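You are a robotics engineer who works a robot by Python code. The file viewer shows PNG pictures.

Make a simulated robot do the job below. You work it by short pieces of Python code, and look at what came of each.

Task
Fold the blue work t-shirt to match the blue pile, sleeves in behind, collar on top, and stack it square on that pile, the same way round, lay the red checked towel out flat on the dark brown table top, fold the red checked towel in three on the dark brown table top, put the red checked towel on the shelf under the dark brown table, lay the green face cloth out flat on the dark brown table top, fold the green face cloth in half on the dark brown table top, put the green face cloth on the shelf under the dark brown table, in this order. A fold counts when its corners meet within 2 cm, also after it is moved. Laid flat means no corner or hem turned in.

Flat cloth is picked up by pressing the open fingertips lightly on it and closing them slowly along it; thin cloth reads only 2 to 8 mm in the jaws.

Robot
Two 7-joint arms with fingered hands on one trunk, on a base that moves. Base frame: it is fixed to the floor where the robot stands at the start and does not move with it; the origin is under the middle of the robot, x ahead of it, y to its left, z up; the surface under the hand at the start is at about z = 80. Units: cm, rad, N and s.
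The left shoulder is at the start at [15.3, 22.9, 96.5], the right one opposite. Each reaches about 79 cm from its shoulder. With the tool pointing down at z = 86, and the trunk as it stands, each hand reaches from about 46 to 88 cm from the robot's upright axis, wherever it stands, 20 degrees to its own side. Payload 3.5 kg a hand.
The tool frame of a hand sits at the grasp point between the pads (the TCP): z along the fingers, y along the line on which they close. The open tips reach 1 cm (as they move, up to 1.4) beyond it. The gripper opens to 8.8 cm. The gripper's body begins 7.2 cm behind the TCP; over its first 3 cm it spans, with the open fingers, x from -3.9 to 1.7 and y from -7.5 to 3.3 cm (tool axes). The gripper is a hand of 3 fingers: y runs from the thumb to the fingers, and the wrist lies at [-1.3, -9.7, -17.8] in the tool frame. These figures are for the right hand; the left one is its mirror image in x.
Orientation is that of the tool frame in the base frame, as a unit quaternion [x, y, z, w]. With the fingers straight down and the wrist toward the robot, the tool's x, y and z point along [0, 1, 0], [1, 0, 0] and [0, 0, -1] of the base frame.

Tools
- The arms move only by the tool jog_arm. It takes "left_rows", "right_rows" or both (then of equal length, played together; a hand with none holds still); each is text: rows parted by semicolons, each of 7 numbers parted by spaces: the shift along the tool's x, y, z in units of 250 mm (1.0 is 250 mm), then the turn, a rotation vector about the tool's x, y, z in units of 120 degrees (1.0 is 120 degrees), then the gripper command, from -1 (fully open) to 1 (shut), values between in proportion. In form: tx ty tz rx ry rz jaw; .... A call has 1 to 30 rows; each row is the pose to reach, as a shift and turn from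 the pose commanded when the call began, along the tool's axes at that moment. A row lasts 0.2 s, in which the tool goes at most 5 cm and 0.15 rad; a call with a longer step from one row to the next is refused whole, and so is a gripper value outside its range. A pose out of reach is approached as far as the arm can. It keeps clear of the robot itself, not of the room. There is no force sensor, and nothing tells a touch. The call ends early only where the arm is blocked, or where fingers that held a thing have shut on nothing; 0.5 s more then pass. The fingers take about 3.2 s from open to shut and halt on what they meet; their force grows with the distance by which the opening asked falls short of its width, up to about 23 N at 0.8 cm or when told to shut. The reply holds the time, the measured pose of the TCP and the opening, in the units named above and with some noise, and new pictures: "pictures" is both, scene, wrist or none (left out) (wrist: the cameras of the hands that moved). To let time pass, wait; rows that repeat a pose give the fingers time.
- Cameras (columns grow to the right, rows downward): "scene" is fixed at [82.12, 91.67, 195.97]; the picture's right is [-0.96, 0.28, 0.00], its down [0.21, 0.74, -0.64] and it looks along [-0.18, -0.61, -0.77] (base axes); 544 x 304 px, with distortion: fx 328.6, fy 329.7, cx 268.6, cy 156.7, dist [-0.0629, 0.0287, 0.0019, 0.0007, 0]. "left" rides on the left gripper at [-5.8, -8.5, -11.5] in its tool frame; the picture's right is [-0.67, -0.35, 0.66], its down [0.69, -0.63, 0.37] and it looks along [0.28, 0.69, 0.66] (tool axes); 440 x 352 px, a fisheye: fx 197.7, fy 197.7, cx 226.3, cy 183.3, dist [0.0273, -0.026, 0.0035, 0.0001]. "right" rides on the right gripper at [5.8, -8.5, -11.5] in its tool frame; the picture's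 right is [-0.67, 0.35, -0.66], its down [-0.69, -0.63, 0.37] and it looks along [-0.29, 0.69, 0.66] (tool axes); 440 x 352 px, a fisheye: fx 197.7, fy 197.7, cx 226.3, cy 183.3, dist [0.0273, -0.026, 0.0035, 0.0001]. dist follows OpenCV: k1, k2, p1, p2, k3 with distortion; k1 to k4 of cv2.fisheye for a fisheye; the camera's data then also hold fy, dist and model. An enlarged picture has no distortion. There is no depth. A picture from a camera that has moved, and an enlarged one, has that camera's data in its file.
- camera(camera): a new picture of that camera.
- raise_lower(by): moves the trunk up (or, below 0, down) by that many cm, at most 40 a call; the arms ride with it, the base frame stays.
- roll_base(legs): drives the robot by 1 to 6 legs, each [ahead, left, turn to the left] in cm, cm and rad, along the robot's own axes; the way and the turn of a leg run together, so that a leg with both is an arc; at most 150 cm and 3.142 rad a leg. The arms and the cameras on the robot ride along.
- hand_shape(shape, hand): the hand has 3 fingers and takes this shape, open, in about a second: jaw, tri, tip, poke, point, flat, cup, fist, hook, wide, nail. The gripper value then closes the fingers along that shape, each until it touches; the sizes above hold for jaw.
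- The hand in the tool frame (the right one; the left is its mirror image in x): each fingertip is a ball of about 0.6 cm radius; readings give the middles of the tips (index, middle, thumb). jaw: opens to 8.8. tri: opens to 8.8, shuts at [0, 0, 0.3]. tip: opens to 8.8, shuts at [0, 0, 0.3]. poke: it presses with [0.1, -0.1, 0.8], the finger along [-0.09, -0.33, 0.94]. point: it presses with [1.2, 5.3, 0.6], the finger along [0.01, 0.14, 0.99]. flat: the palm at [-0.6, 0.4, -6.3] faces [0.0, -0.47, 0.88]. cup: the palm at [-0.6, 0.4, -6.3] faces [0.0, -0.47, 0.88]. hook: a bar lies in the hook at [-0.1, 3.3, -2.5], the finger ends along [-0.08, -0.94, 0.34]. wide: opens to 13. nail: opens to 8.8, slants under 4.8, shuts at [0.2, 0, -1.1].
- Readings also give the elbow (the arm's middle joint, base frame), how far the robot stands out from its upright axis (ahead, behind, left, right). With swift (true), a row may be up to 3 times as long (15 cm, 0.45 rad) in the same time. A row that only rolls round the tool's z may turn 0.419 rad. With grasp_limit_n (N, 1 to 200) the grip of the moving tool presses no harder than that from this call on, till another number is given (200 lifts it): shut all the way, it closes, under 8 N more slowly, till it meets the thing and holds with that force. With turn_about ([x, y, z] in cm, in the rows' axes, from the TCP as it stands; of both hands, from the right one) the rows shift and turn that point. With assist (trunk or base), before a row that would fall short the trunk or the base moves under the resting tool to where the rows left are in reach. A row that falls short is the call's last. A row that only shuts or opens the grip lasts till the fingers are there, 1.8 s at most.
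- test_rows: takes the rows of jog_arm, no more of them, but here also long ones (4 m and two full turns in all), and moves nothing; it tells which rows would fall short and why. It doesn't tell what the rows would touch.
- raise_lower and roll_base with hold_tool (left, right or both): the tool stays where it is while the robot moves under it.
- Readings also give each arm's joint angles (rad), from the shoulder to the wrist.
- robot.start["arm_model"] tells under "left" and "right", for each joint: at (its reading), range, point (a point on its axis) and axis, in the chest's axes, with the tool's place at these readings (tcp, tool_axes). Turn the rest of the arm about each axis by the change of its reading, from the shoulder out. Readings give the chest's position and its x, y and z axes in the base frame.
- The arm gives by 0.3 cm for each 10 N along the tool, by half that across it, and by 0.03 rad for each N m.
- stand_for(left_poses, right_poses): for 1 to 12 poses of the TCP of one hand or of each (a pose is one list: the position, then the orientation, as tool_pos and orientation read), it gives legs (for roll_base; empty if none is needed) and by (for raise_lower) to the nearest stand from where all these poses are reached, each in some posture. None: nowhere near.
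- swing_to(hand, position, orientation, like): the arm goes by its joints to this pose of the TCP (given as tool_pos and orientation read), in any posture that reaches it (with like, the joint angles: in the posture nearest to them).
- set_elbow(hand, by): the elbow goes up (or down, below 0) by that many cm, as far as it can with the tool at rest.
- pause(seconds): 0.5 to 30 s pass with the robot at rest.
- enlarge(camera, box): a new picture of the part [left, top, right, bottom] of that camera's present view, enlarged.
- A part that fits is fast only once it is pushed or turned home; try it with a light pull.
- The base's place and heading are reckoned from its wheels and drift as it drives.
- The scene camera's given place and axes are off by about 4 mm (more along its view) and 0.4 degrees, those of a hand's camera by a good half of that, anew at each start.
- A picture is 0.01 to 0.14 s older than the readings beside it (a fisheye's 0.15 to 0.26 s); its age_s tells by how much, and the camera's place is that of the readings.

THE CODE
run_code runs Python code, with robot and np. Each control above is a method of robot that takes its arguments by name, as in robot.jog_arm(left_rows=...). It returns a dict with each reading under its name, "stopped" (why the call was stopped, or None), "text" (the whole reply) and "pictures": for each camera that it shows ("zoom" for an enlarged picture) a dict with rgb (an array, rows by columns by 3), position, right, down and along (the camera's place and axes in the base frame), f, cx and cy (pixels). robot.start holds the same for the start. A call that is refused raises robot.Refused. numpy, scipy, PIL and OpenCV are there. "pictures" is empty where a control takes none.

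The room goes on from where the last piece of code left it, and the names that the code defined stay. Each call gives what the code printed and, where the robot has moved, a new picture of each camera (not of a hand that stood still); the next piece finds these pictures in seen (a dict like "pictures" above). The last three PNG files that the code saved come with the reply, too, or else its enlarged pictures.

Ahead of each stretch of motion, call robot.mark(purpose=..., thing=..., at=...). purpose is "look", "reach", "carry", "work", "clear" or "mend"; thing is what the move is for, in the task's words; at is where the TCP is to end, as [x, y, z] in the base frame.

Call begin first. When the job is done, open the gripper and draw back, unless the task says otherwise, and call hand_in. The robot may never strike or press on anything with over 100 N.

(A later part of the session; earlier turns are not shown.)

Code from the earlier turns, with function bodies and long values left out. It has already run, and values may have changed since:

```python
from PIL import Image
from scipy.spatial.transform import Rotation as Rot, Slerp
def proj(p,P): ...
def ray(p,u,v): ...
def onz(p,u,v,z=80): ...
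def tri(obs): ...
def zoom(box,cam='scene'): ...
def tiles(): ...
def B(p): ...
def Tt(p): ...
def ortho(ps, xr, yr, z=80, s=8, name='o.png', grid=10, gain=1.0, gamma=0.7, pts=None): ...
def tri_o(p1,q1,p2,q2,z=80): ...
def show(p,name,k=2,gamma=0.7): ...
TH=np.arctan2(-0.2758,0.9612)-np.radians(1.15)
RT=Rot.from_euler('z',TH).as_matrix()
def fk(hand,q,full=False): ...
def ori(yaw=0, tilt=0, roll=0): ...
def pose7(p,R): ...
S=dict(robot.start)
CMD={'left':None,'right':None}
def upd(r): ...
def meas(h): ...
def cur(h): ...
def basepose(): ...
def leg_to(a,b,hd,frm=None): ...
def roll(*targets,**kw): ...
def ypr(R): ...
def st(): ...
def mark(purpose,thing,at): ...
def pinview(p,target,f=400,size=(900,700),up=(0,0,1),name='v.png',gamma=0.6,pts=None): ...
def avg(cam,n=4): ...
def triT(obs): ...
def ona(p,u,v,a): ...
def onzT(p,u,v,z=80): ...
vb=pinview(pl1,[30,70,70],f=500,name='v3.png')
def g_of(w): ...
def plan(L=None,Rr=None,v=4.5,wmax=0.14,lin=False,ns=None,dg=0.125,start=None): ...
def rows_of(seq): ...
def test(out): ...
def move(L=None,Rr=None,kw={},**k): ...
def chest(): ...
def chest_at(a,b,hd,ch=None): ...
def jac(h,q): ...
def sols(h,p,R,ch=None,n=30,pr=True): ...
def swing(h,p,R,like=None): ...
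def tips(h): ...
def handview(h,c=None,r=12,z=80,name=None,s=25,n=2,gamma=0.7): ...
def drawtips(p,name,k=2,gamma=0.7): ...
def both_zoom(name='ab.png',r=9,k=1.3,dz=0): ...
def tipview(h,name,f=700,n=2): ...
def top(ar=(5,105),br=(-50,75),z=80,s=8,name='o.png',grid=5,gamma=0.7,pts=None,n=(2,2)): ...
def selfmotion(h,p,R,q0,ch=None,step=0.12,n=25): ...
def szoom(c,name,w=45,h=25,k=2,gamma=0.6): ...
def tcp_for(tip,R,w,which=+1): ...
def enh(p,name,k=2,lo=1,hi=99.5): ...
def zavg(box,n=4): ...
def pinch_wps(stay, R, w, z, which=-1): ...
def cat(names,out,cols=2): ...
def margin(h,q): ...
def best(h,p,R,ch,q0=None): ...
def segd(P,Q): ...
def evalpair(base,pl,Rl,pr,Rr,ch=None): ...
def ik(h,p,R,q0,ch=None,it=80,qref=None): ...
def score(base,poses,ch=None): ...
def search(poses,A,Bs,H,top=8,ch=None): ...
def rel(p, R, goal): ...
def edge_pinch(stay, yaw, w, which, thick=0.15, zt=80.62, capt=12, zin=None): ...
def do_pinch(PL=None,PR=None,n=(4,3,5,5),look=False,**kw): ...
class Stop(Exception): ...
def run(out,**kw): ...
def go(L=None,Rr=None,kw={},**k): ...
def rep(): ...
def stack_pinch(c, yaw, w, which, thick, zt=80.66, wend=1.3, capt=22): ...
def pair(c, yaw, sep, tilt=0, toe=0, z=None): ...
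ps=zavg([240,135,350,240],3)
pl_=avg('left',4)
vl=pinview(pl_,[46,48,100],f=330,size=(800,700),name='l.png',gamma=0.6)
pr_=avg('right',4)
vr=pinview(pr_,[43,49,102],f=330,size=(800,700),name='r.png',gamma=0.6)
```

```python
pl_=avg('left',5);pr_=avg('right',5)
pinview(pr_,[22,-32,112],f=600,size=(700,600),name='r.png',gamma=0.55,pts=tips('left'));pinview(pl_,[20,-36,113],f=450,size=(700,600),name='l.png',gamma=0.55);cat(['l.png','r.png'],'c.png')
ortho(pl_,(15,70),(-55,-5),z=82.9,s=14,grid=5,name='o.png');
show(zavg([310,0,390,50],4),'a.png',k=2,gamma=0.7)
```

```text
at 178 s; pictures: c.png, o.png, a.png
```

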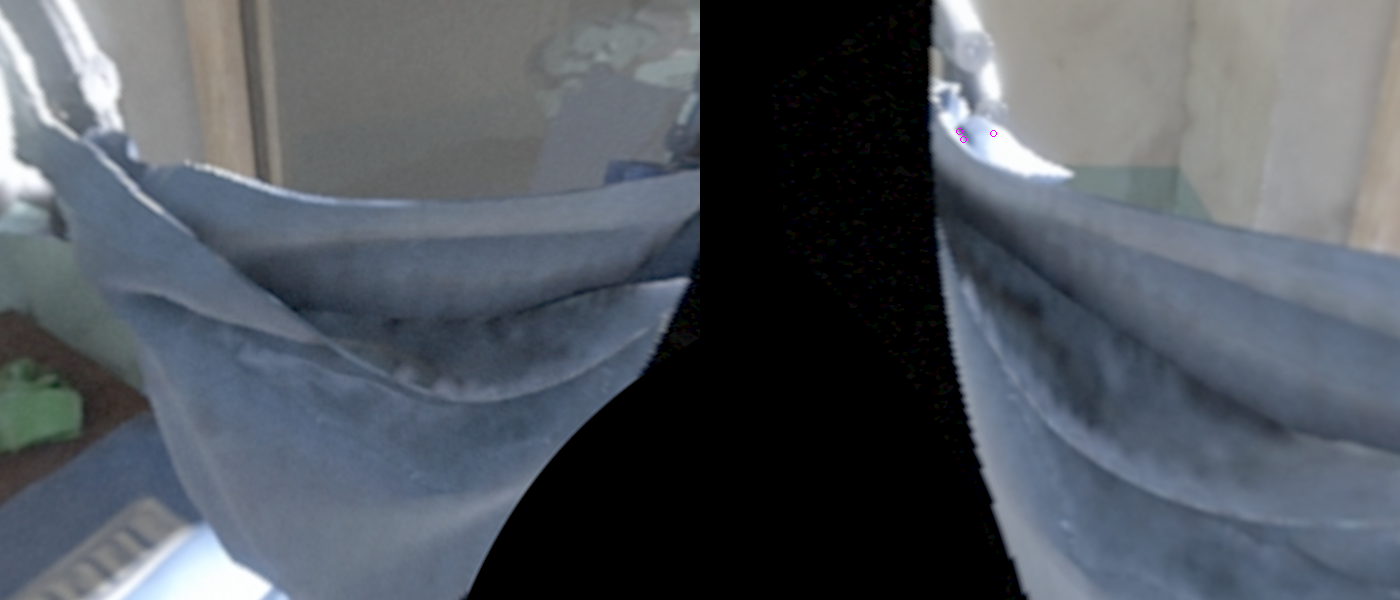

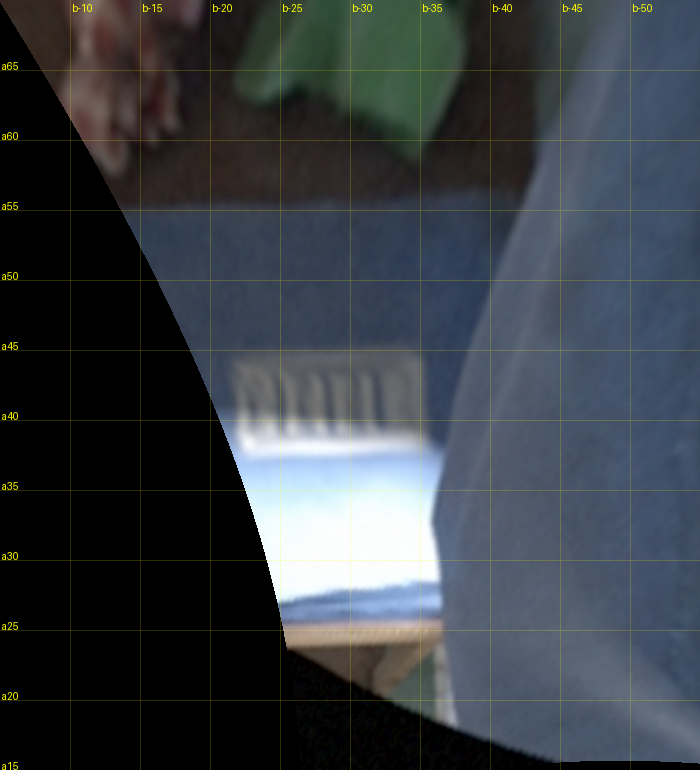

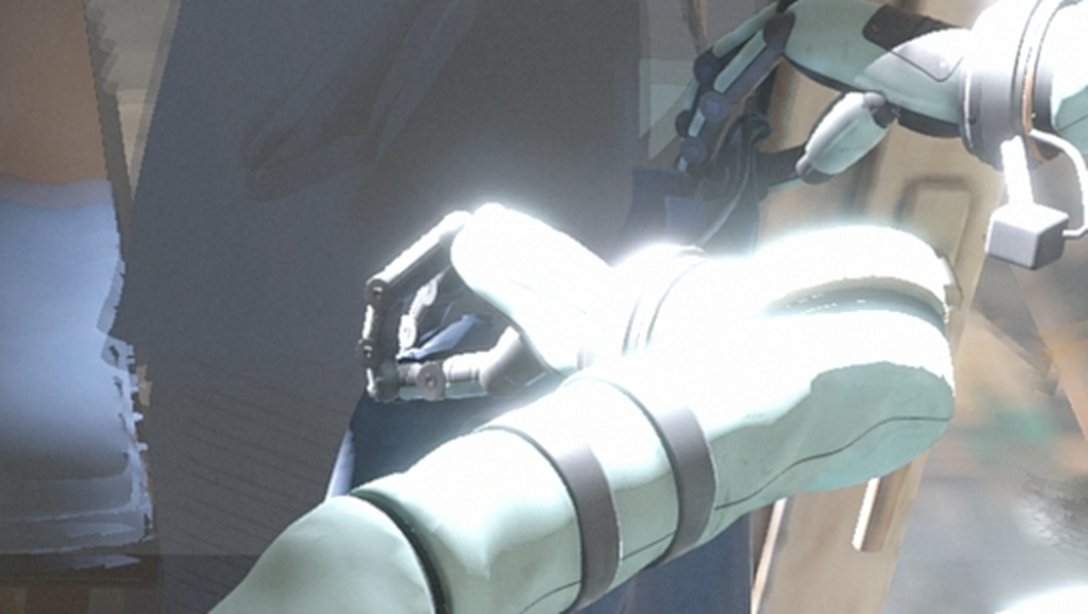

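```python
p=zavg([275,0,375,75],3);im=p['rgb'].astype(np.float32)
o=np.clip((im-25)*4.5,0,255).astype(np.uint8);Image.fromarray(o).resize((o.shape[1]*2,o.shape[0]*2),Image.LANCZOS).save('a.png')
pr_=robot.camera(camera='right');upd(pr_);pr_=pr_['pictures']['right'];show(pr_,'r.png',k=2.2,gamma=0.55);show(pl_,'l.png',k=2.2,gamma=0.55)
print(S['t'],S.get('left_gripper_width'),S.get('right_gripper_width'))
```

```text
172.3 0.0 0.24
at 179 s; pictures: a.png, r.png, l.png
```

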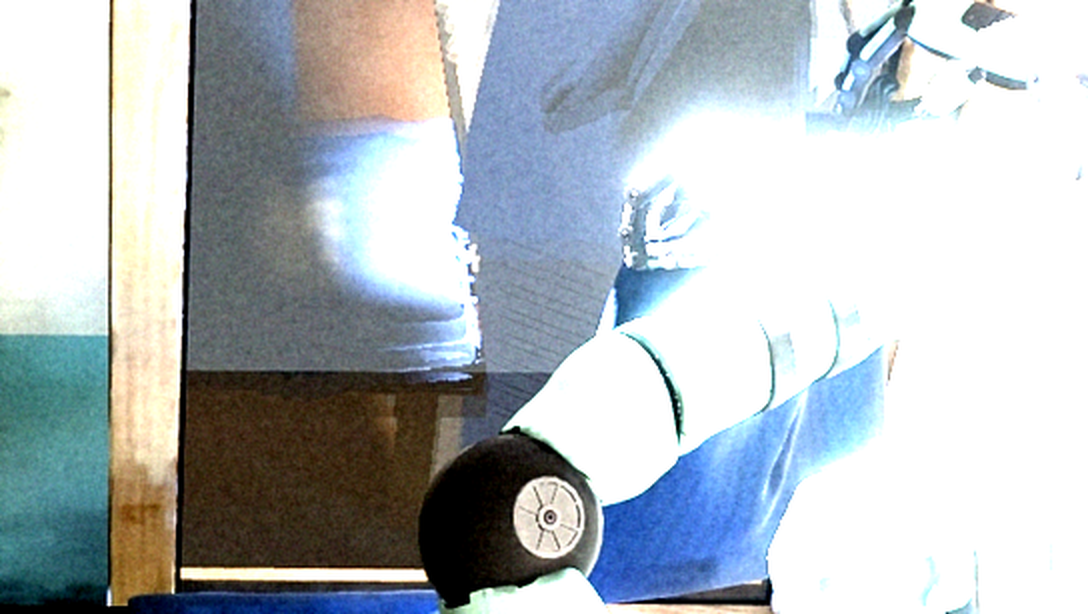

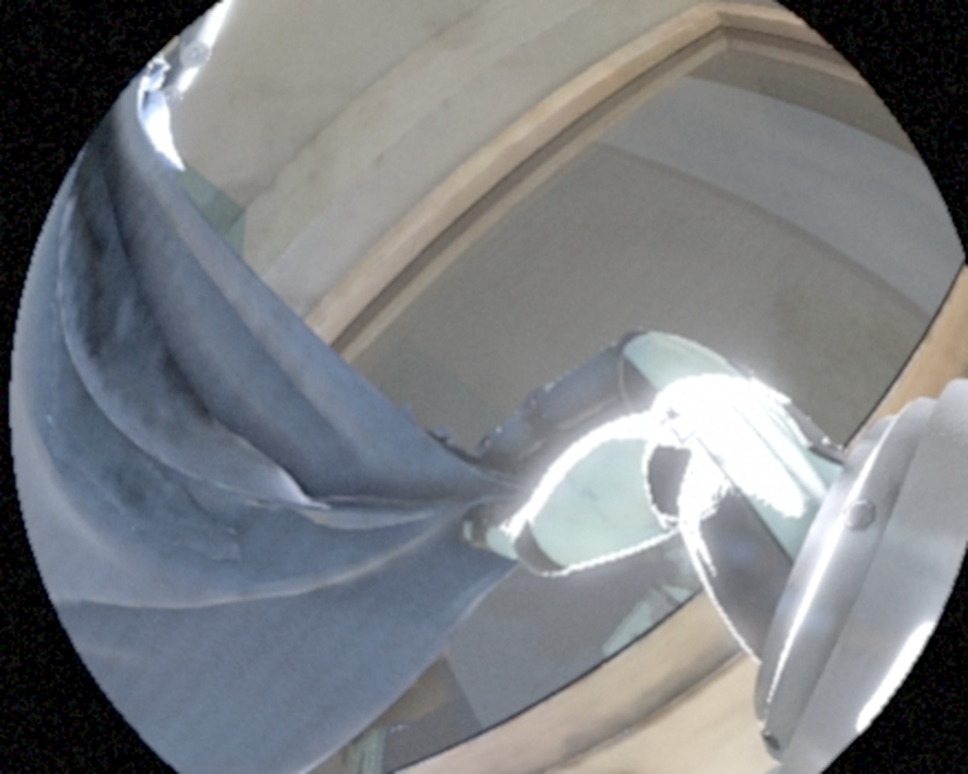

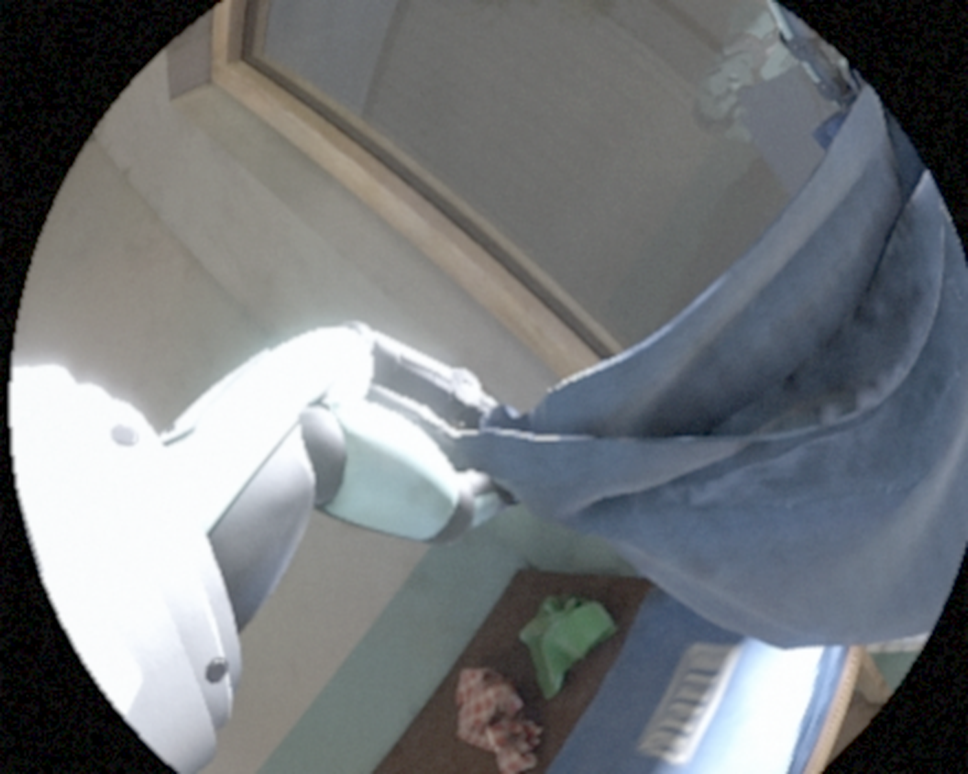

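```python
def onb(p,u,v,b):
    d=Tt(ray(p,u,v));o=Tt(p['position']);return o+d*(b-o[1])/d[1]
print('pile edge reflection',onzT(p,300/2,372/2,80).round(1))
for b in(-70,-80,-90): print(b,[onb(p,u/2,v/2,b).round(1) for u,v in[(545,115),(690,0),(470,130),(497,0),(440,450)]])
print(onb(p,632/2,255/2,-28).round(1),tips('left').round(1))
```

```text
pile edge reflection [ 38.3 -77.2  80. ]
-70 [array([ 22.6, -70. , 105. ]), array([ 13.7, -70. , 113.2]), array([ 27.8, -70. , 103.8]), array([ 27. , -70. , 113.1]), array([ 27.2, -70. ,  77.7])]
-80 [array([ 21., -80., 100.]), array([ 11.7, -80. , 108.6]), array([ 26.5, -80. ,  98.8]), array([ 25.6, -80. , 108.5]), array([ 25.9, -80. ,  71.2])]
-90 [array([ 19.4, -90. ,  95. ]), array([  9.6, -90. , 104.1]), array([ 25.2, -90. ,  93.7]), array([ 24.3, -90. , 104. ]), array([ 24.6, -90. ,  64.7])]
[ 23.2 -28.  117.9] [[ 24.  -29.7 117.7]
 [ 25.  -28.2 117.6]
 [ 24.2 -28.5 117.5]]
at 179 s; pictures: none, as the robot has not moved
```

```python
COR=[0.0,np.zeros(3)]   # true(table)=Rz(th)*told(table)+t
def Zr(d): return Rot.from_euler('z',d,degrees=True).as_matrix()
def cp(pb): return B(Zr(COR[0])@Tt(pb)+COR[1])     # told base -> corrected base
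def cv_(vb): return Zr(COR[0])@np.asarray(vb,float)
def meas(h): return Tt(cp(S[h+'_tool_pos'])), Zr(COR[0])@RT.T@Rot.from_quat(S[h+'_orientation']).as_matrix()
def basepose():
    x,y,t=S['robot x, y, heading'];p=Tt(cp([x,y,0]));return np.array([p[0],p[1],np.degrees(t-TH)+COR[0]])
def chest(): return Tt(cp(S['chest position'])), Zr(COR[0])@RT.T@np.array(S['chest axes']).T
def told(p): return Zr(COR[0]).T@(np.array(p,float)-COR[1])
def pose7(p,R): return [float(x) for x in list(B(told(p)))+list(Rot.from_matrix(RT@Zr(COR[0]).T@R).as_quat())]
def mark(purpose,thing,at): robot.mark(purpose=purpose,thing=thing,at=[round(float(x),1) for x in B(told(at))])
def fixpic(p):
    p=dict(p);p['position']=cp(p['position'])
    for k in('right','down','along'): p[k]=cv_(p[k])
    return p
def avg(cam,n=4):
    ps=[robot.camera(camera=cam)['pictures'][cam] for i in range(n)]
    p=dict(ps[-1]);p['rgb']=np.mean([q['rgb'] for q in ps],0).astype(np.uint8)
    for k in('position','right','down','along'): p[k]=np.mean([q[k] for q in ps],0)
    return fixpic(p) if cam!='scene' else p
def recal(seen_at,true_at,dth=0):
    # a feature seen at seen_at (present corrected hand coordinates) is really at true_at
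    s=np.r_[seen_at[:2],0.];t=np.r_[true_at[:2],0.];M=Zr(dth)
    COR[1]=M@(COR[1]-s)+t;COR[0]+=dth
    for h in CMD:
        if CMD[h] is not None: CMD[h]=(M@(CMD[h][0]-s)+t,M@CMD[h][1])
def st():
    for h in('left','right'):
        p,R=meas(h);print(h,'p',p.round(2),'ytr',ypr(R).round(1),'w',S[h+'_gripper_width'],'q',np.round(S[h+'_joint angles'],2),'elb',Tt(cp(S[h+'_elbow'])).round(0))
    print('t',S['t'],'base',basepose().round(1),'chest',chest()[0].round(1),'bow',round(float(np.arcsin(-S['chest axes'][0][2])),3),'travel',S['trunk travel left (down, up)'])
recal((40.1,-27.8),(38,-29),-2.2);st()
mark('carry','blue work t-shirt',[38.5,-41,116])
a1,c1=pair([29,-38,117.5],-62,22.8,36,2)
L=[a1,([49.8,-41,116.5],ori(-85,38))];Rr=[c1,([26.9,-41,116.5],ori(-68,36))]
evalpair(tuple(basepose().round(1)),*L[1],*Rr[1])
go(L,Rr,v=2.4,wmax=0.1);st()
drawtips(zavg([250,10,380,125],2),'a.png',k=2,gamma=0.6)
```

```text
left p [ 22.03 -29.18 117.5 ] ytr [-46.5  36.    0.1] w 0.0 q [ 2.83  0.62 -1.32  1.54  1.97 -2.31  2.33] elb [ 33.   1. 120.]
right p [  7.34 -46.1  117.41] ytr [-34.4  36.3   0.1] w 0.24 q [ 2.    1.63 -0.59  1.77  1.95 -1.4   0.85] elb [-28. -34. 105.]
t 172.3 base [ -4.   17.3 -54.5] chest [ 1.3  9.3 95.1] bow 0.426 travel [-5.3, 40.1]
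(np.float64(-4.0), np.float64(17.3), np.float64(-54.5)) L e0.0 m0.73 [ 2.2  0.8 -0.8  0.9  1.7 -1.1  0.3] [ 46.   0. 107.] | R e0.0 m0.44 [ 2.5  0.9 -1.2  1.5  1.6 -2.1  1.9] [ -6. -32. 114.] d23
13 rows; err {'left': array([0.17, 0.11, 0.08]), 'right': array([ 0.04, -0.02,  0.01])} w {'left': 0.0, 'right': 0.07}
left p [ 49.97 -40.89 116.58] ytr [-84.9  38.1  -0.2] w 0.0 q [ 2.21  0.82 -0.73  0.88  1.62 -1.15  0.35] elb [ 45.   0. 107.]
right p [ 26.94 -41.02 116.51] ytr [-67.9  36.1  -0.2] w 0.07 q [ 2.46  0.87 -1.1   1.53  1.56 -2.17  1.94] elb [ -6. -33. 112.]
t 182.6 base [ -4.   17.3 -54.5] chest [ 1.5  9.3 95.1] bow 0.427 travel [-5.3, 40.1]
at 183 s; pictures: scene, right, left, a.png
```

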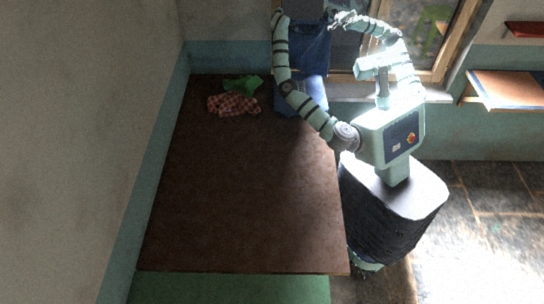

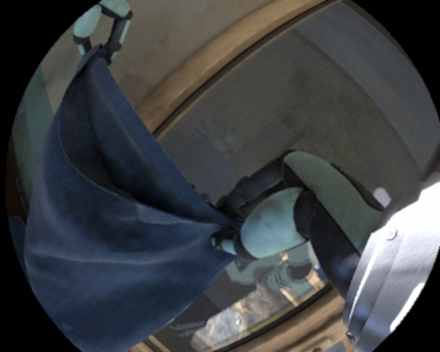

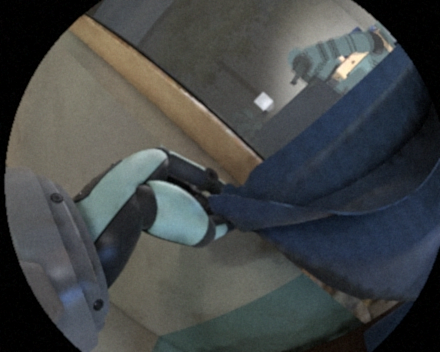

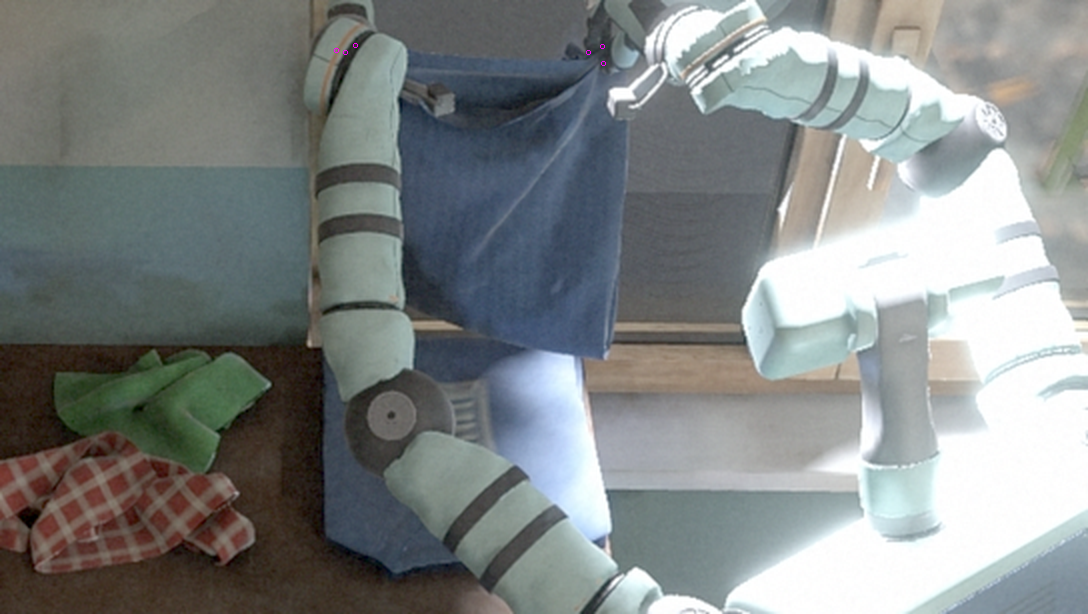

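```python
ps=zoom([250,10,380,125]);pr_=avg('right',2);pl_=avg('left',2)
for z in(86.4,88): print(z,[onzT(ps,u/2,v/2,z).round(1) for u,v in[(605,358),(500,342),(410,312)]])
vr=pinview(pr_,[40,-42,92],f=400,size=(700,600),name='r.png',gamma=0.5,pts=[[51.9,-43.5,82.9],[24.5,-43.5,82.9],[51.9,-43.5,86.4],[24.5,-43.5,86.4]])
vl=pinview(pl_,[42,-42,92],f=400,size=(700,600),name='l.png',gamma=0.5,pts=[[51.9,-43.5,82.9],[24.5,-43.5,82.9],[51.9,-43.5,86.4],[24.5,-43.5,86.4]]);cat(['l.png','r.png'],'c.png')
```

```text
86.4 [array([ 22.4, -35.9,  86.4]), array([ 33.2, -38.4,  86.4]), array([ 42.5, -43.5,  86.4])]
88 [array([ 22.8, -33.8,  88. ]), array([ 33.4, -36.2,  88. ]), array([ 42.6, -41.2,  88. ])]
at 183 s; pictures: c.png
```

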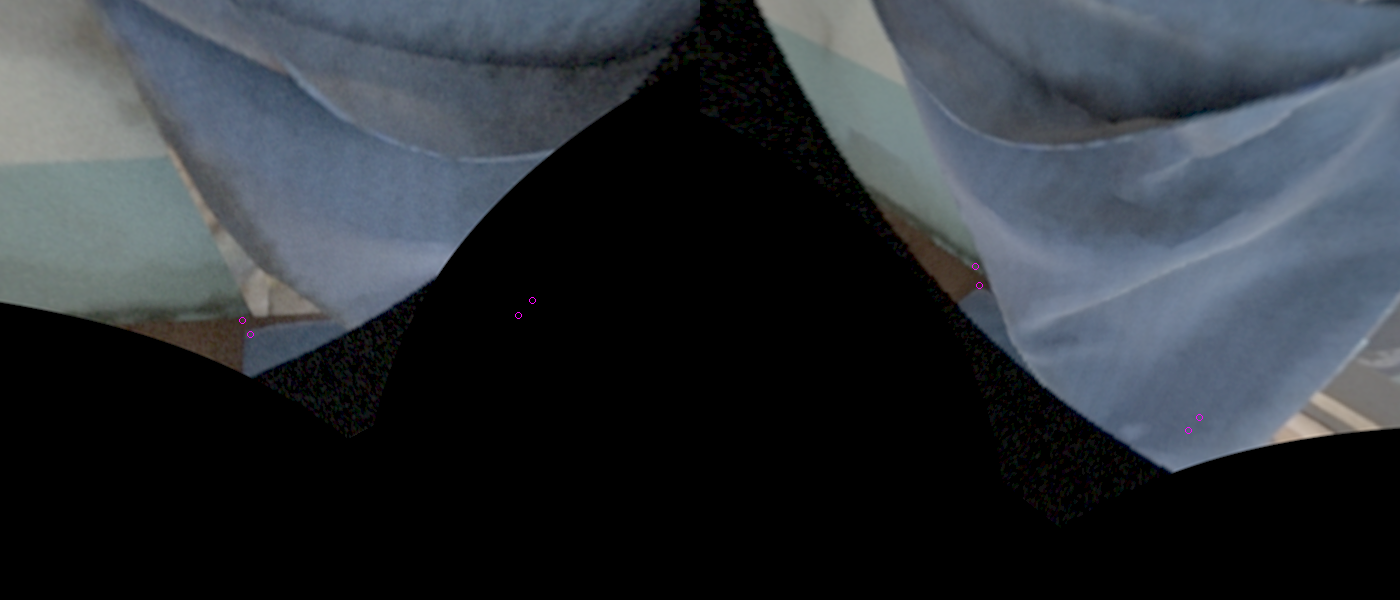

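```python
lay=[([55.5,2,114],ori(-85,35),[32.5,2,114],ori(-60,35)),([55.5,20,104],ori(-85,30),[32.5,20,104],ori(-55,30)),([55.5,31,84],ori(-80,15),[32.5,31,84],ori(-50,15))]
r=search(lay,(-22,-17,-12,-7),(35,42,49,56,63),(-10,-20,-30,-40),top=6)
print([onzT(vb,u,v,z).round(0) for u,v in[(385,322),(362,190),(388,182),(445,298)] for z in (0,)])
print([onzT(vb,u,v,20).round(0) for u,v in[(385,322),(362,190),(388,182),(445,298)]])
```

```text
(-7, 49, -40) m-0.15 d22
(-12, 42, -40) m-0.30 d15
(-17, 35, -40) m-0.36 d11
(-7, 42, -40) m-0.39 d16
(-12, 35, -40) m-0.48 d9
(-12, 35, -30) m-0.74 d15
[array([ 29., 163.,   0.]), array([ 36., 276.,   0.]), array([ 51., 282.,   0.]), array([ 55., 171.,   0.])]
[array([ 27., 139.,  20.]), array([ 32., 234.,  20.]), array([ 45., 239.,  20.]), array([ 49., 146.,  20.])]
at 183 s; pictures: none, as the robot has not moved
```

```python
for b in[(-7,60,-54),(-8,58,-50)]:
    evalpair(b,[49.8,2,113],ori(-85,35),[26.9,2,113],ori(-65,33))
    evalpair(b,[50.5,8,106],ori(-85,30),[27.3,8,106],ori(-62,28))
for b in[(-8,73,-50),(-10,74,-45),(-12,70,-40)]:
    evalpair(b,[50.5,22,105],ori(-85,30),[27.3,22,105],ori(-60,28))
    evalpair(b,[50.5,31,84],ori(-85,12),[27.3,31,84],ori(-55,10))
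```

```text
(-7, 60, -54) L e0.0 m0.78 [ 2.2  0.8 -0.8  0.8  1.7 -1.1  0.2] [ 44.  43. 106.] | R e0.0 m0.50 [ 2.5  0.9 -1.2  1.5  1.6 -2.   1.9] [ -7.  10. 112.] d23
(-7, 60, -54) L e0.0 m1.01 [ 2.   1.1 -0.8  1.3  1.7 -1.1  0.5] [ 49.  50. 101.] | R e0.0 m0.48 [ 2.5  0.9 -1.3  1.8  1.7 -2.   2.2] [ -7.  10. 113.] d23
(-8, 58, -50) L e0.0 m0.73 [ 2.2  0.8 -0.8  0.8  1.8 -1.1  0.2] [ 42.  43. 106.] | R e0.0 m0.46 [ 2.5  0.9 -1.3  1.6  1.6 -2.1  2. ] [ -7.   8. 113.] d23
(-8, 58, -50) L e0.0 m0.99 [ 2.   1.  -0.8  1.2  1.7 -1.1  0.4] [ 48.  50. 101.] | R e0.0 m0.41 [ 2.6  0.9 -1.4  1.8  1.8 -2.1  2.3] [ -7.   8. 114.] d23
(-8, 73, -50) L e0.0 m1.00 [ 2.   1.  -0.8  1.2  1.7 -1.1  0.4] [ 47.  64. 101.] | R e0.0 m0.49 [ 2.5  1.  -1.4  1.8  1.7 -2.1  2.2] [ -7.  22. 112.] d23
(-8, 73, -50) L e0.0 m0.87 [ 1.6  1.2 -0.9  1.6  1.7 -1.   0.5] [50. 73. 95.] | R e0.0 m0.45 [ 2.3  0.8 -1.5  2.1  1.7 -1.9  2.5] [ -1.  21. 106.] d23
(-10, 74, -45) L e0.0 m0.88 [ 2.1  0.8 -0.8  0.9  1.8 -1.1  0.2] [ 43.  63. 102.] | R e0.0 m0.53 [ 2.4  1.  -1.4  1.9  1.7 -2.1  2.2] [ -7.  22. 111.] d23
(-10, 74, -45) L e0.0 m1.10 [ 1.7  1.  -0.9  1.4  1.7 -1.1  0.4] [47. 72. 93.] | R e0.0 m0.44 [ 2.2  0.9 -1.5  2.1  1.7 -2.   2.5] [ -1.  21. 105.] d23
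(-12, 70, -40) L e0.0 m0.83 [ 2.1  0.7 -0.8  0.9  1.8 -1.1  0.1] [ 41.  63. 102.] | R e0.0 m0.40 [ 2.6  1.1 -1.5  1.9  1.8 -2.2  2.4] [ -6.  20. 114.] d23
(-12, 70, -40) L e0.0 m1.11 [ 1.7  0.9 -0.9  1.4  1.8 -1.1  0.3] [45. 72. 93.] | R e0.0 m0.31 [ 2.3  0.9 -1.6  2.1  1.8 -2.   2.7] [  1.  19. 108.] d23
at 183 s; pictures: none, as the robot has not moved
```

```python
mark('mend','blue work t-shirt',[39,30,84])
roll((-4.5,58,-54))
pl0,pr0=cur('left')[0],cur('right')[0];print(pl0,pr0)
go(L=[([50.6,2,110],ori(-85,33)),([51,7,104.5],ori(-85,28))],Rr=[([27.7,2,110],ori(-66,31)),([28.1,7,104.5],ori(-63,26))],v=2.2,kw=dict(grasp_limit_n=12))
b0=basepose();roll((b0[0],b0[1]+16,b0[2]));st()
drawtips(zoom([245,95,365,215]),'a.png',k=2,gamma=0.6)
```

```text
roll [[-33.31, 23.33, 0.0094]] stopped None base [ -4.8  58.  -53.9]
[ 50.36485481   0.6400932  116.5       ] [ 27.33517801   0.21057401 116.45      ]
7 rows; err {'left': array([-0.04,  0.03,  0.06]), 'right': array([0.04, 0.16, 0.06])} w {'left': 0.0, 'right': 0.0}
roll [[-12.93, 9.42, 0.0]] stopped None base [ -4.4  74.2 -53.7]
left p [ 50.99  23.   104.45] ytr [-85.  28.  -0.] w 0.0 q [ 1.9   1.08 -0.73  1.4   1.67 -1.23  0.57] elb [ 51.  64. 100.]
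right p [ 28.22  23.05 104.53] ytr [-62.6  26.2  -0.1] w 0.0 q [ 2.4   0.87 -1.21  1.84  1.78 -2.24  2.29] elb [ -5.  23. 110.]
t 191.1 base [ -4.4  74.2 -53.7] chest [ 1.3 66.3 95.1] bow 0.427 travel [-5.3, 40.1]
at 191 s; pictures: scene, right, left, a.png
```

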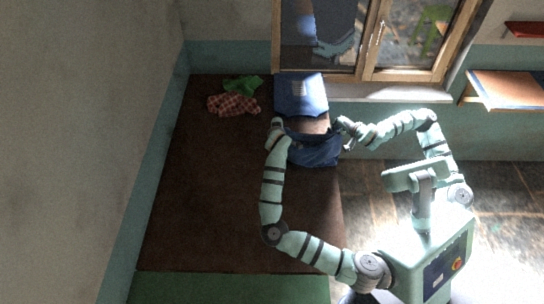

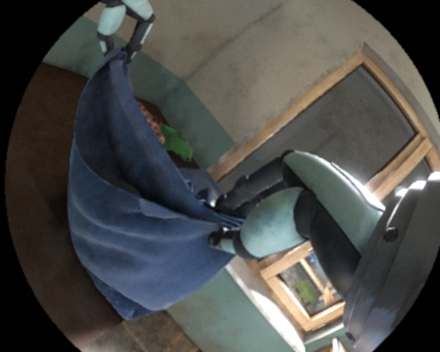

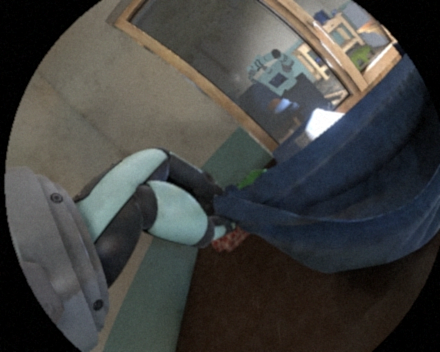

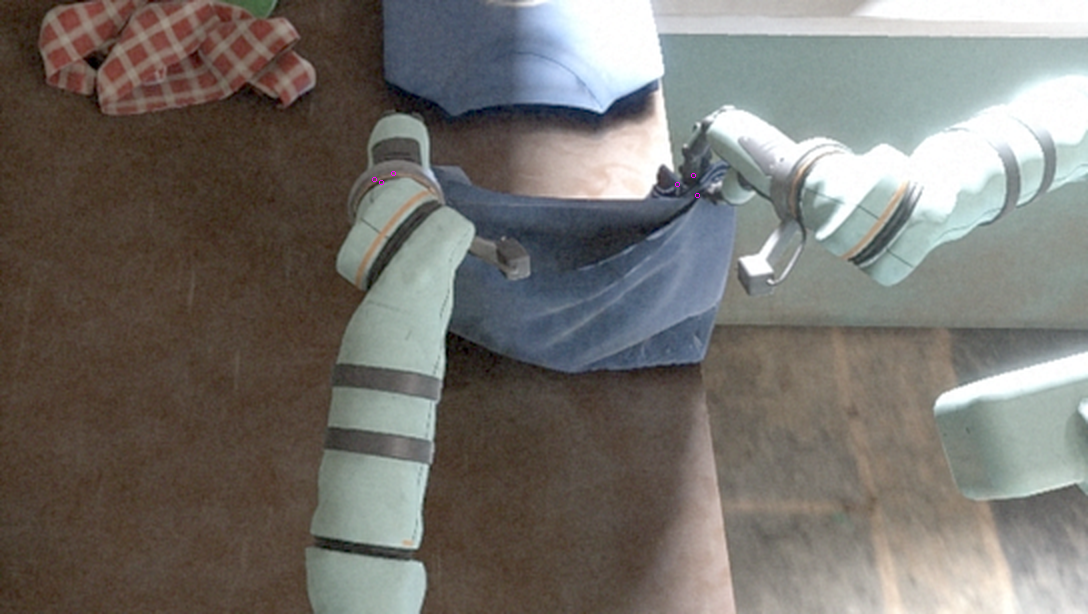

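```python
lay=[([51,23,104.5],ori(-85,28),[28.2,23,104.5],ori(-62,26)),([54,35,94],ori(-82,20),[31,35,94],ori(-52,18)),([56,46,83.5],ori(-80,10),[33,46,83.5],ori(-45,8))]
r=search(lay,(-18,-14,-10,-6),(62,68,74,80,86),(-25,-33,-41,-49),top=6)
```

```text
(-10, 74, -41) m0.30 d23
(-18, 68, -41) m0.30 d23
(-14, 68, -33) m0.26 d23
(-6, 74, -41) m0.25 d23
(-10, 80, -49) m0.20 d23
(-14, 68, -41) m0.19 d23
at 191 s; pictures: none, as the robot has not moved
```

```python
roll((-10,74,-41),hold_tool='both')
mark('mend','blue work t-shirt',[44.5,46,83.5])
go(L=[lay[1][:2],lay[2][:2]],Rr=[lay[1][2:],lay[2][2:]],v=3.0);st()
top(ar=(15,75),br=(-10,60),s=14,n=(1,2),z=81);tipview('left','l.png',f=400);tipview('right','r.png',f=400);cat(['l.png','r.png'],'c.png')
```

```text
roll [[-3.67, -4.23, 0.2213]] stopped None base [-10.2  74.6 -40.8]
11 rows; err {'left': array([ 0.01,  0.08, -0.07]), 'right': array([ 0.03, -0.02, -0.05])} w {'left': 0.0, 'right': 0.0}
left p [56.01 46.08 83.43] ytr [-80.    9.9  -0. ] w 0.0 q [ 1.42  1.25 -0.66  1.64  1.82 -1.2   0.33] elb [47. 86. 92.]
right p [33.03 45.98 83.45] ytr [-44.9   8.   -0.1] w 0.0 q [ 2.25  0.52 -1.41  1.96  1.82 -2.14  2.71] elb [ 10.  29. 104.]
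t 198.0 base [-10.2  74.6 -40.8] chest [-2.6 67.7 95.1] bow 0.427 travel [-5.3, 40.1]
at 199 s; pictures: scene, right, left, o.png, c.png
```

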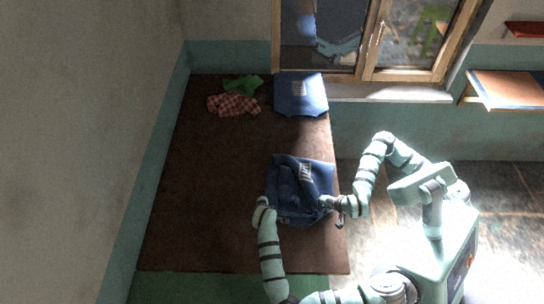

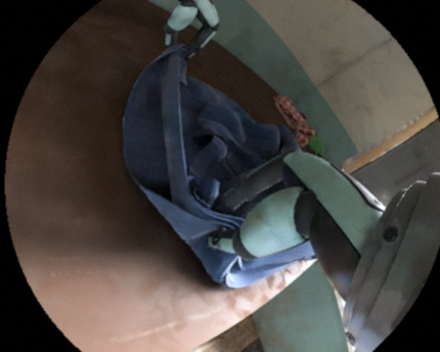

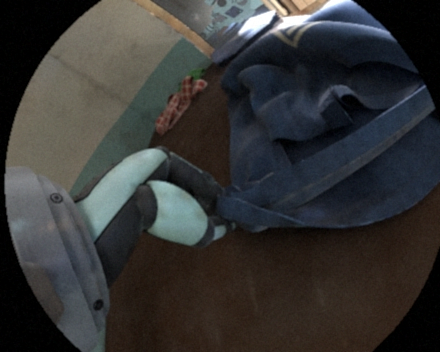

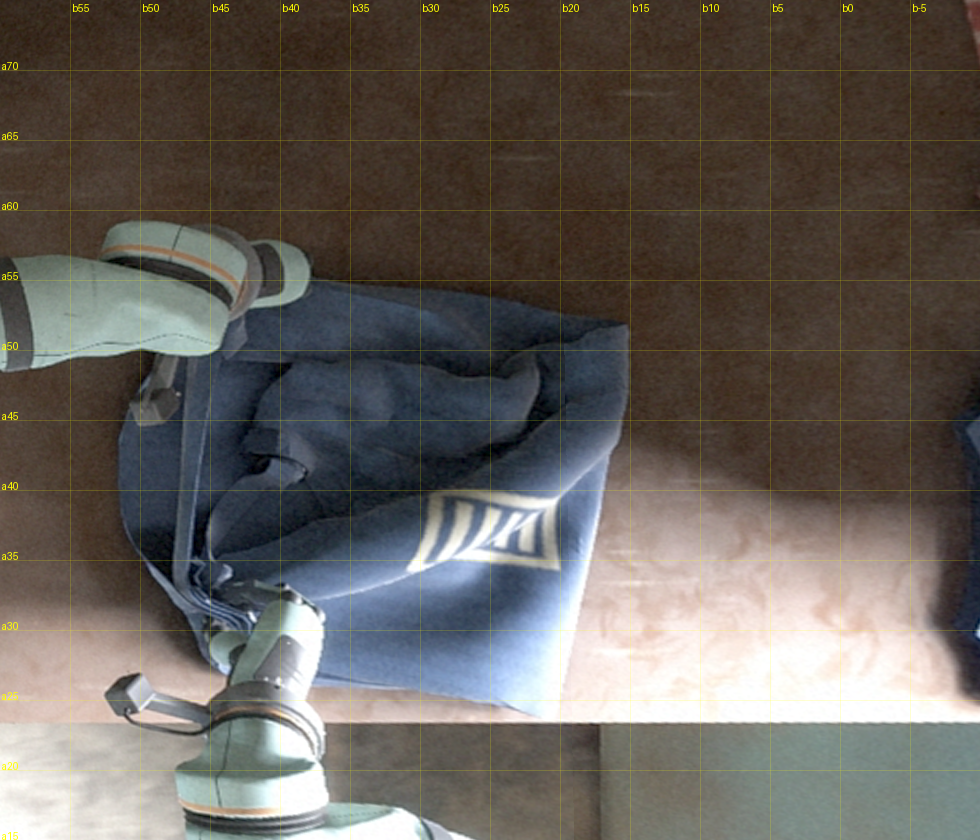

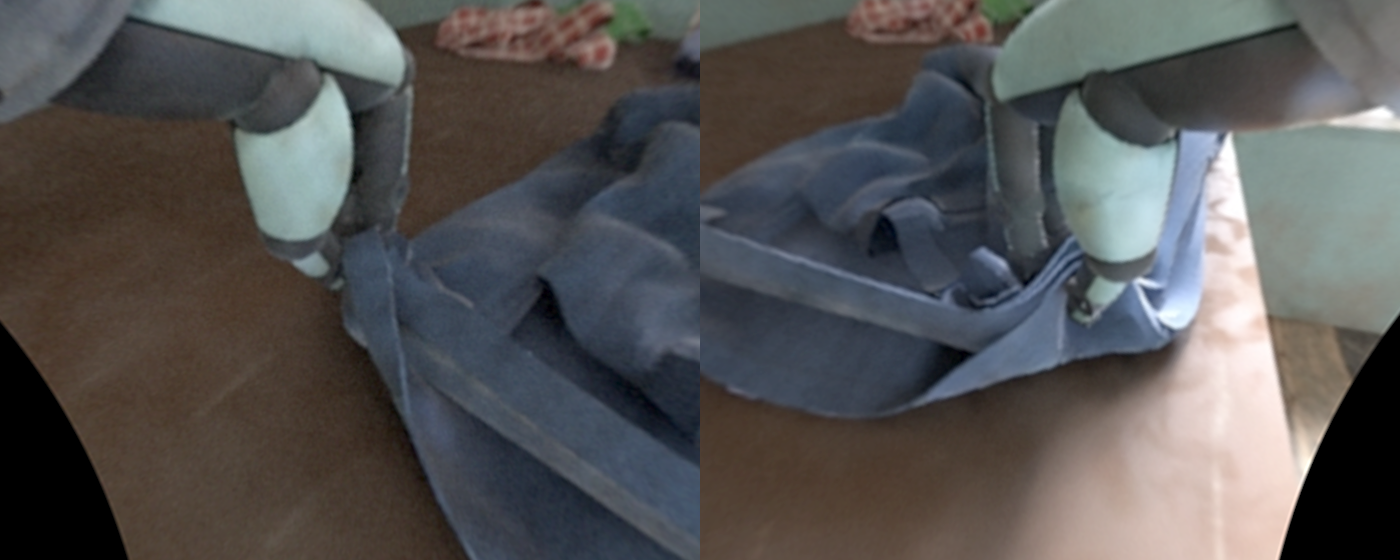

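```python
ps=zavg([258,148,345,232],6);enh(ps,'a.png',k=2.2)
ps2=zavg([262,150,312,215],6);enh(ps2,'b.png',k=2.2)
pl_=avg('left',6);v=pinview(pl_,[43,32,83],f=650,size=(900,600),name=None);enh(v,'l.png',k=1.2)
```

```text
at 199 s; pictures: a.png, b.png, l.png
```

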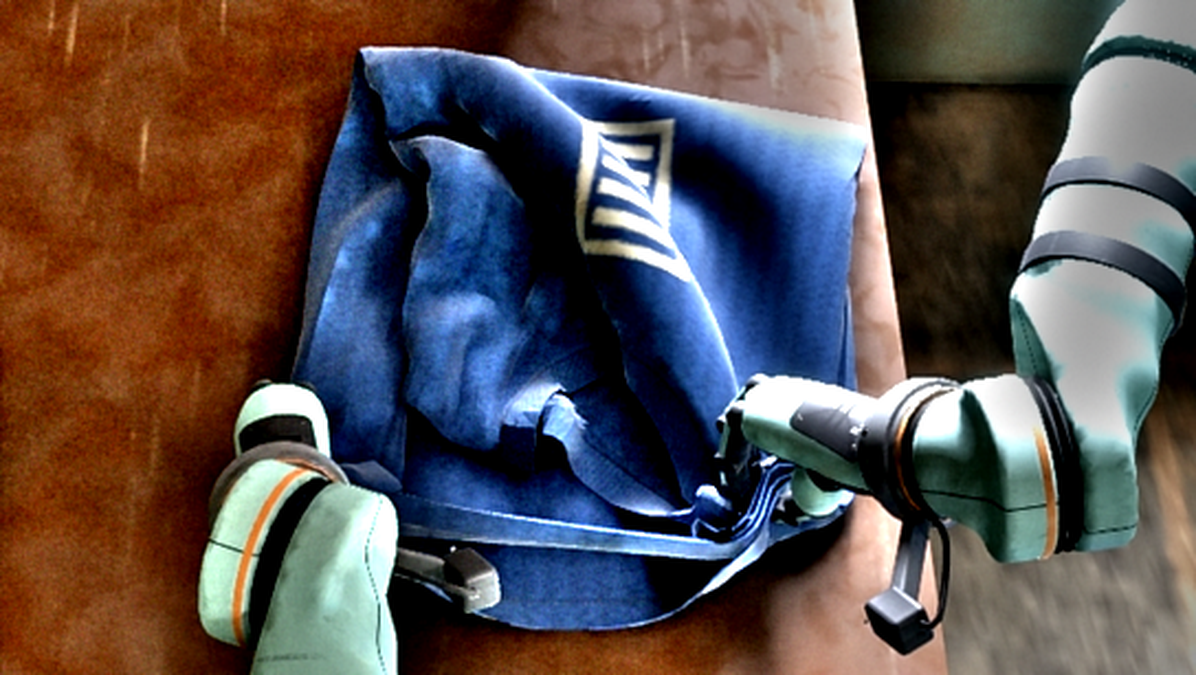

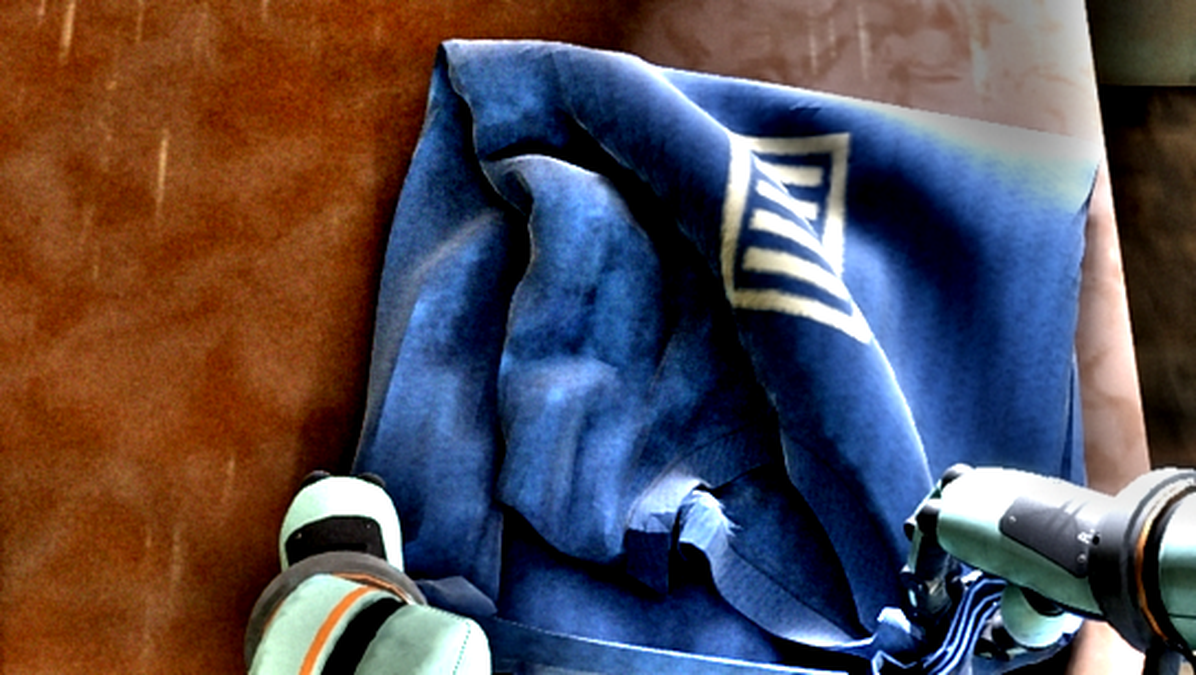

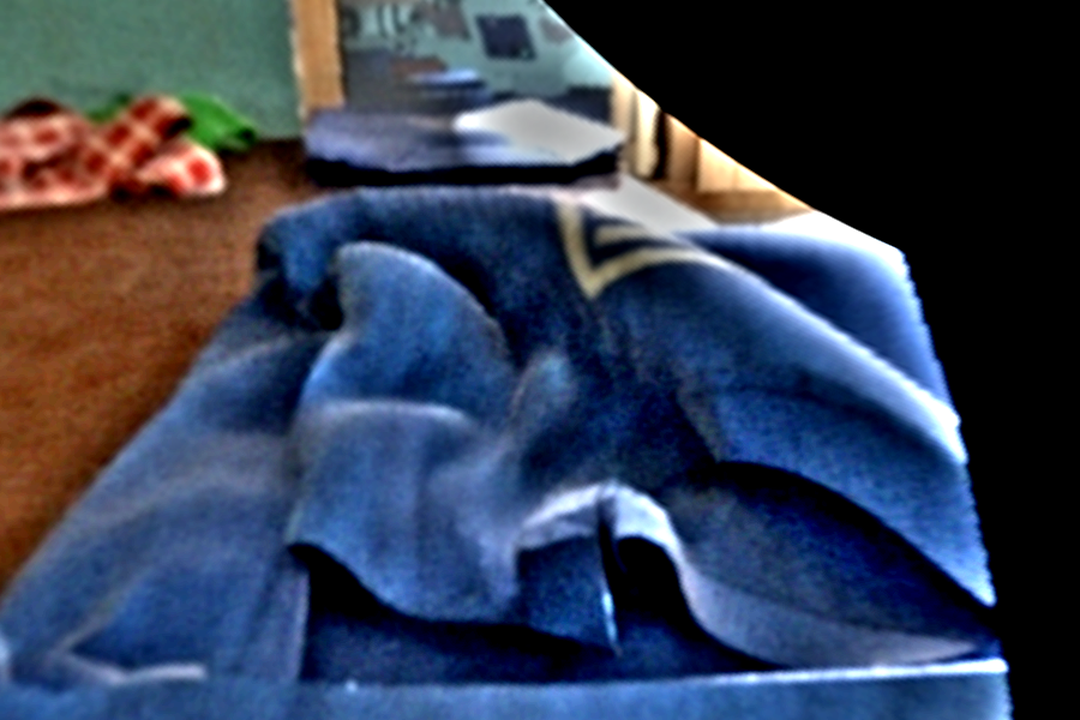

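```python
k=2.2
for nm,s_,l_ in[('shoulder',(500,500),(290,545)),('collar tip',(667,596),(617,652)),('shoulder mid',(600,562),(410,615)),('ridge',(505,375),(302,415)),('ridge2',(530,160),(350,243)),('hem flap',(497,600),(300,670)),('neck top',(700,487),(607,485))]:
    print(nm,triT([(ps2,s_[0]/k,s_[1]/k),(v,l_[0]/1.2,l_[1]/1.2)]))
drawtips(zoom([300,185,360,225]),'a.png',k=1.6)
```

```text
shoulder (array([49.9, 40.5, 83.2]), [0.69, 0.69])
collar tip (array([42.9, 41.5, 78.9]), [0.44, 0.44])
shoulder mid (array([46.8, 42.8, 82.6]), [1.42, 1.42])
ridge (array([49.8, 34.7, 83.3]), [0.75, 0.75])
ridge2 (array([48.5, 25.6, 85.7]), [0.38, 0.38])
hem flap (array([49.7, 45.6, 84.4]), [0.34, 0.34])
neck top (array([41.9, 38. , 81.4]), [0.65, 0.65])
at 199 s; pictures: a.png
```

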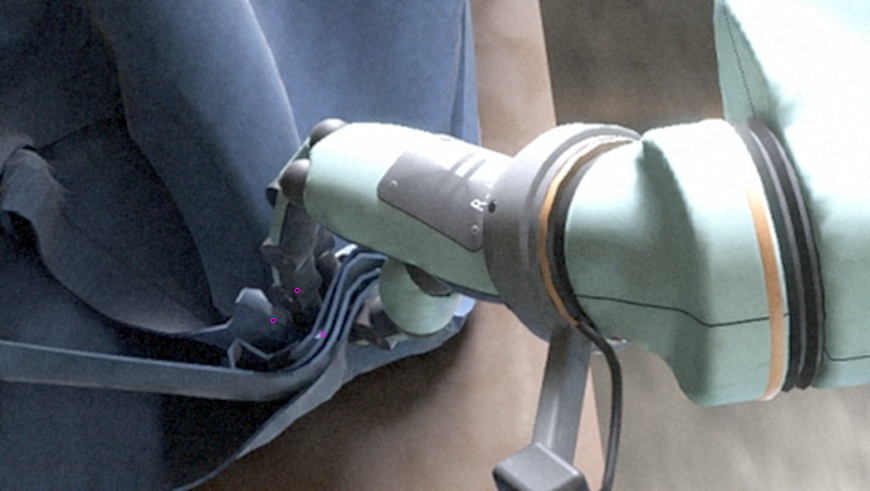

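```python
recal((33,46),(31.9,46))
p=cur('left')[0];print(p)
mark('mend','blue work t-shirt, fallen shoulder',[49,41,88])
go(L=[(p+[0,0.5,-1.3],ori(-82,10)),(p+[0,3.2,-1.1],ori(-84,10),4.5),(p+[0,4.5,1.0],ori(-86,10),5.5),(p+[-1,3.5,4.5],ori(-88,12),5.5)],ns=[2,8,3,2]);rep()
pl2=avg('left',5);v2=pinview(pl2,[50,42,82],f=600,size=(900,650),name='l.png',gamma=0.55)
ps=zavg([252,170,322,235],4);enh(ps,'a.png',k=2)
```

```text
[54.9 46.  83.5]
15 rows; err {'left': array([-0.07,  0.05, -0.02])} w {'left': 5.68}
   left [53.83 49.55 87.98] cmd z 88.00 ytr [-88.   12.   -0.1] tipz [88.33 88.26 86.98] [[-0.44, 3.3, 0.35], [0.97, 3.23, 0.4], [-0.03, -3.38, 0.3]] w 5.68
   right [31.92 45.98 83.44] cmd z 83.50 ytr [-44.9   8.   -0.1] tipz [83.23 83.14 82.95] [[0.55, 0.51, 0.28], [-0.89, 0.69, 0.4], [-0.35, -0.9, 0.37]] w 0.0
at 202 s; pictures: scene, left, l.png, a.png
```

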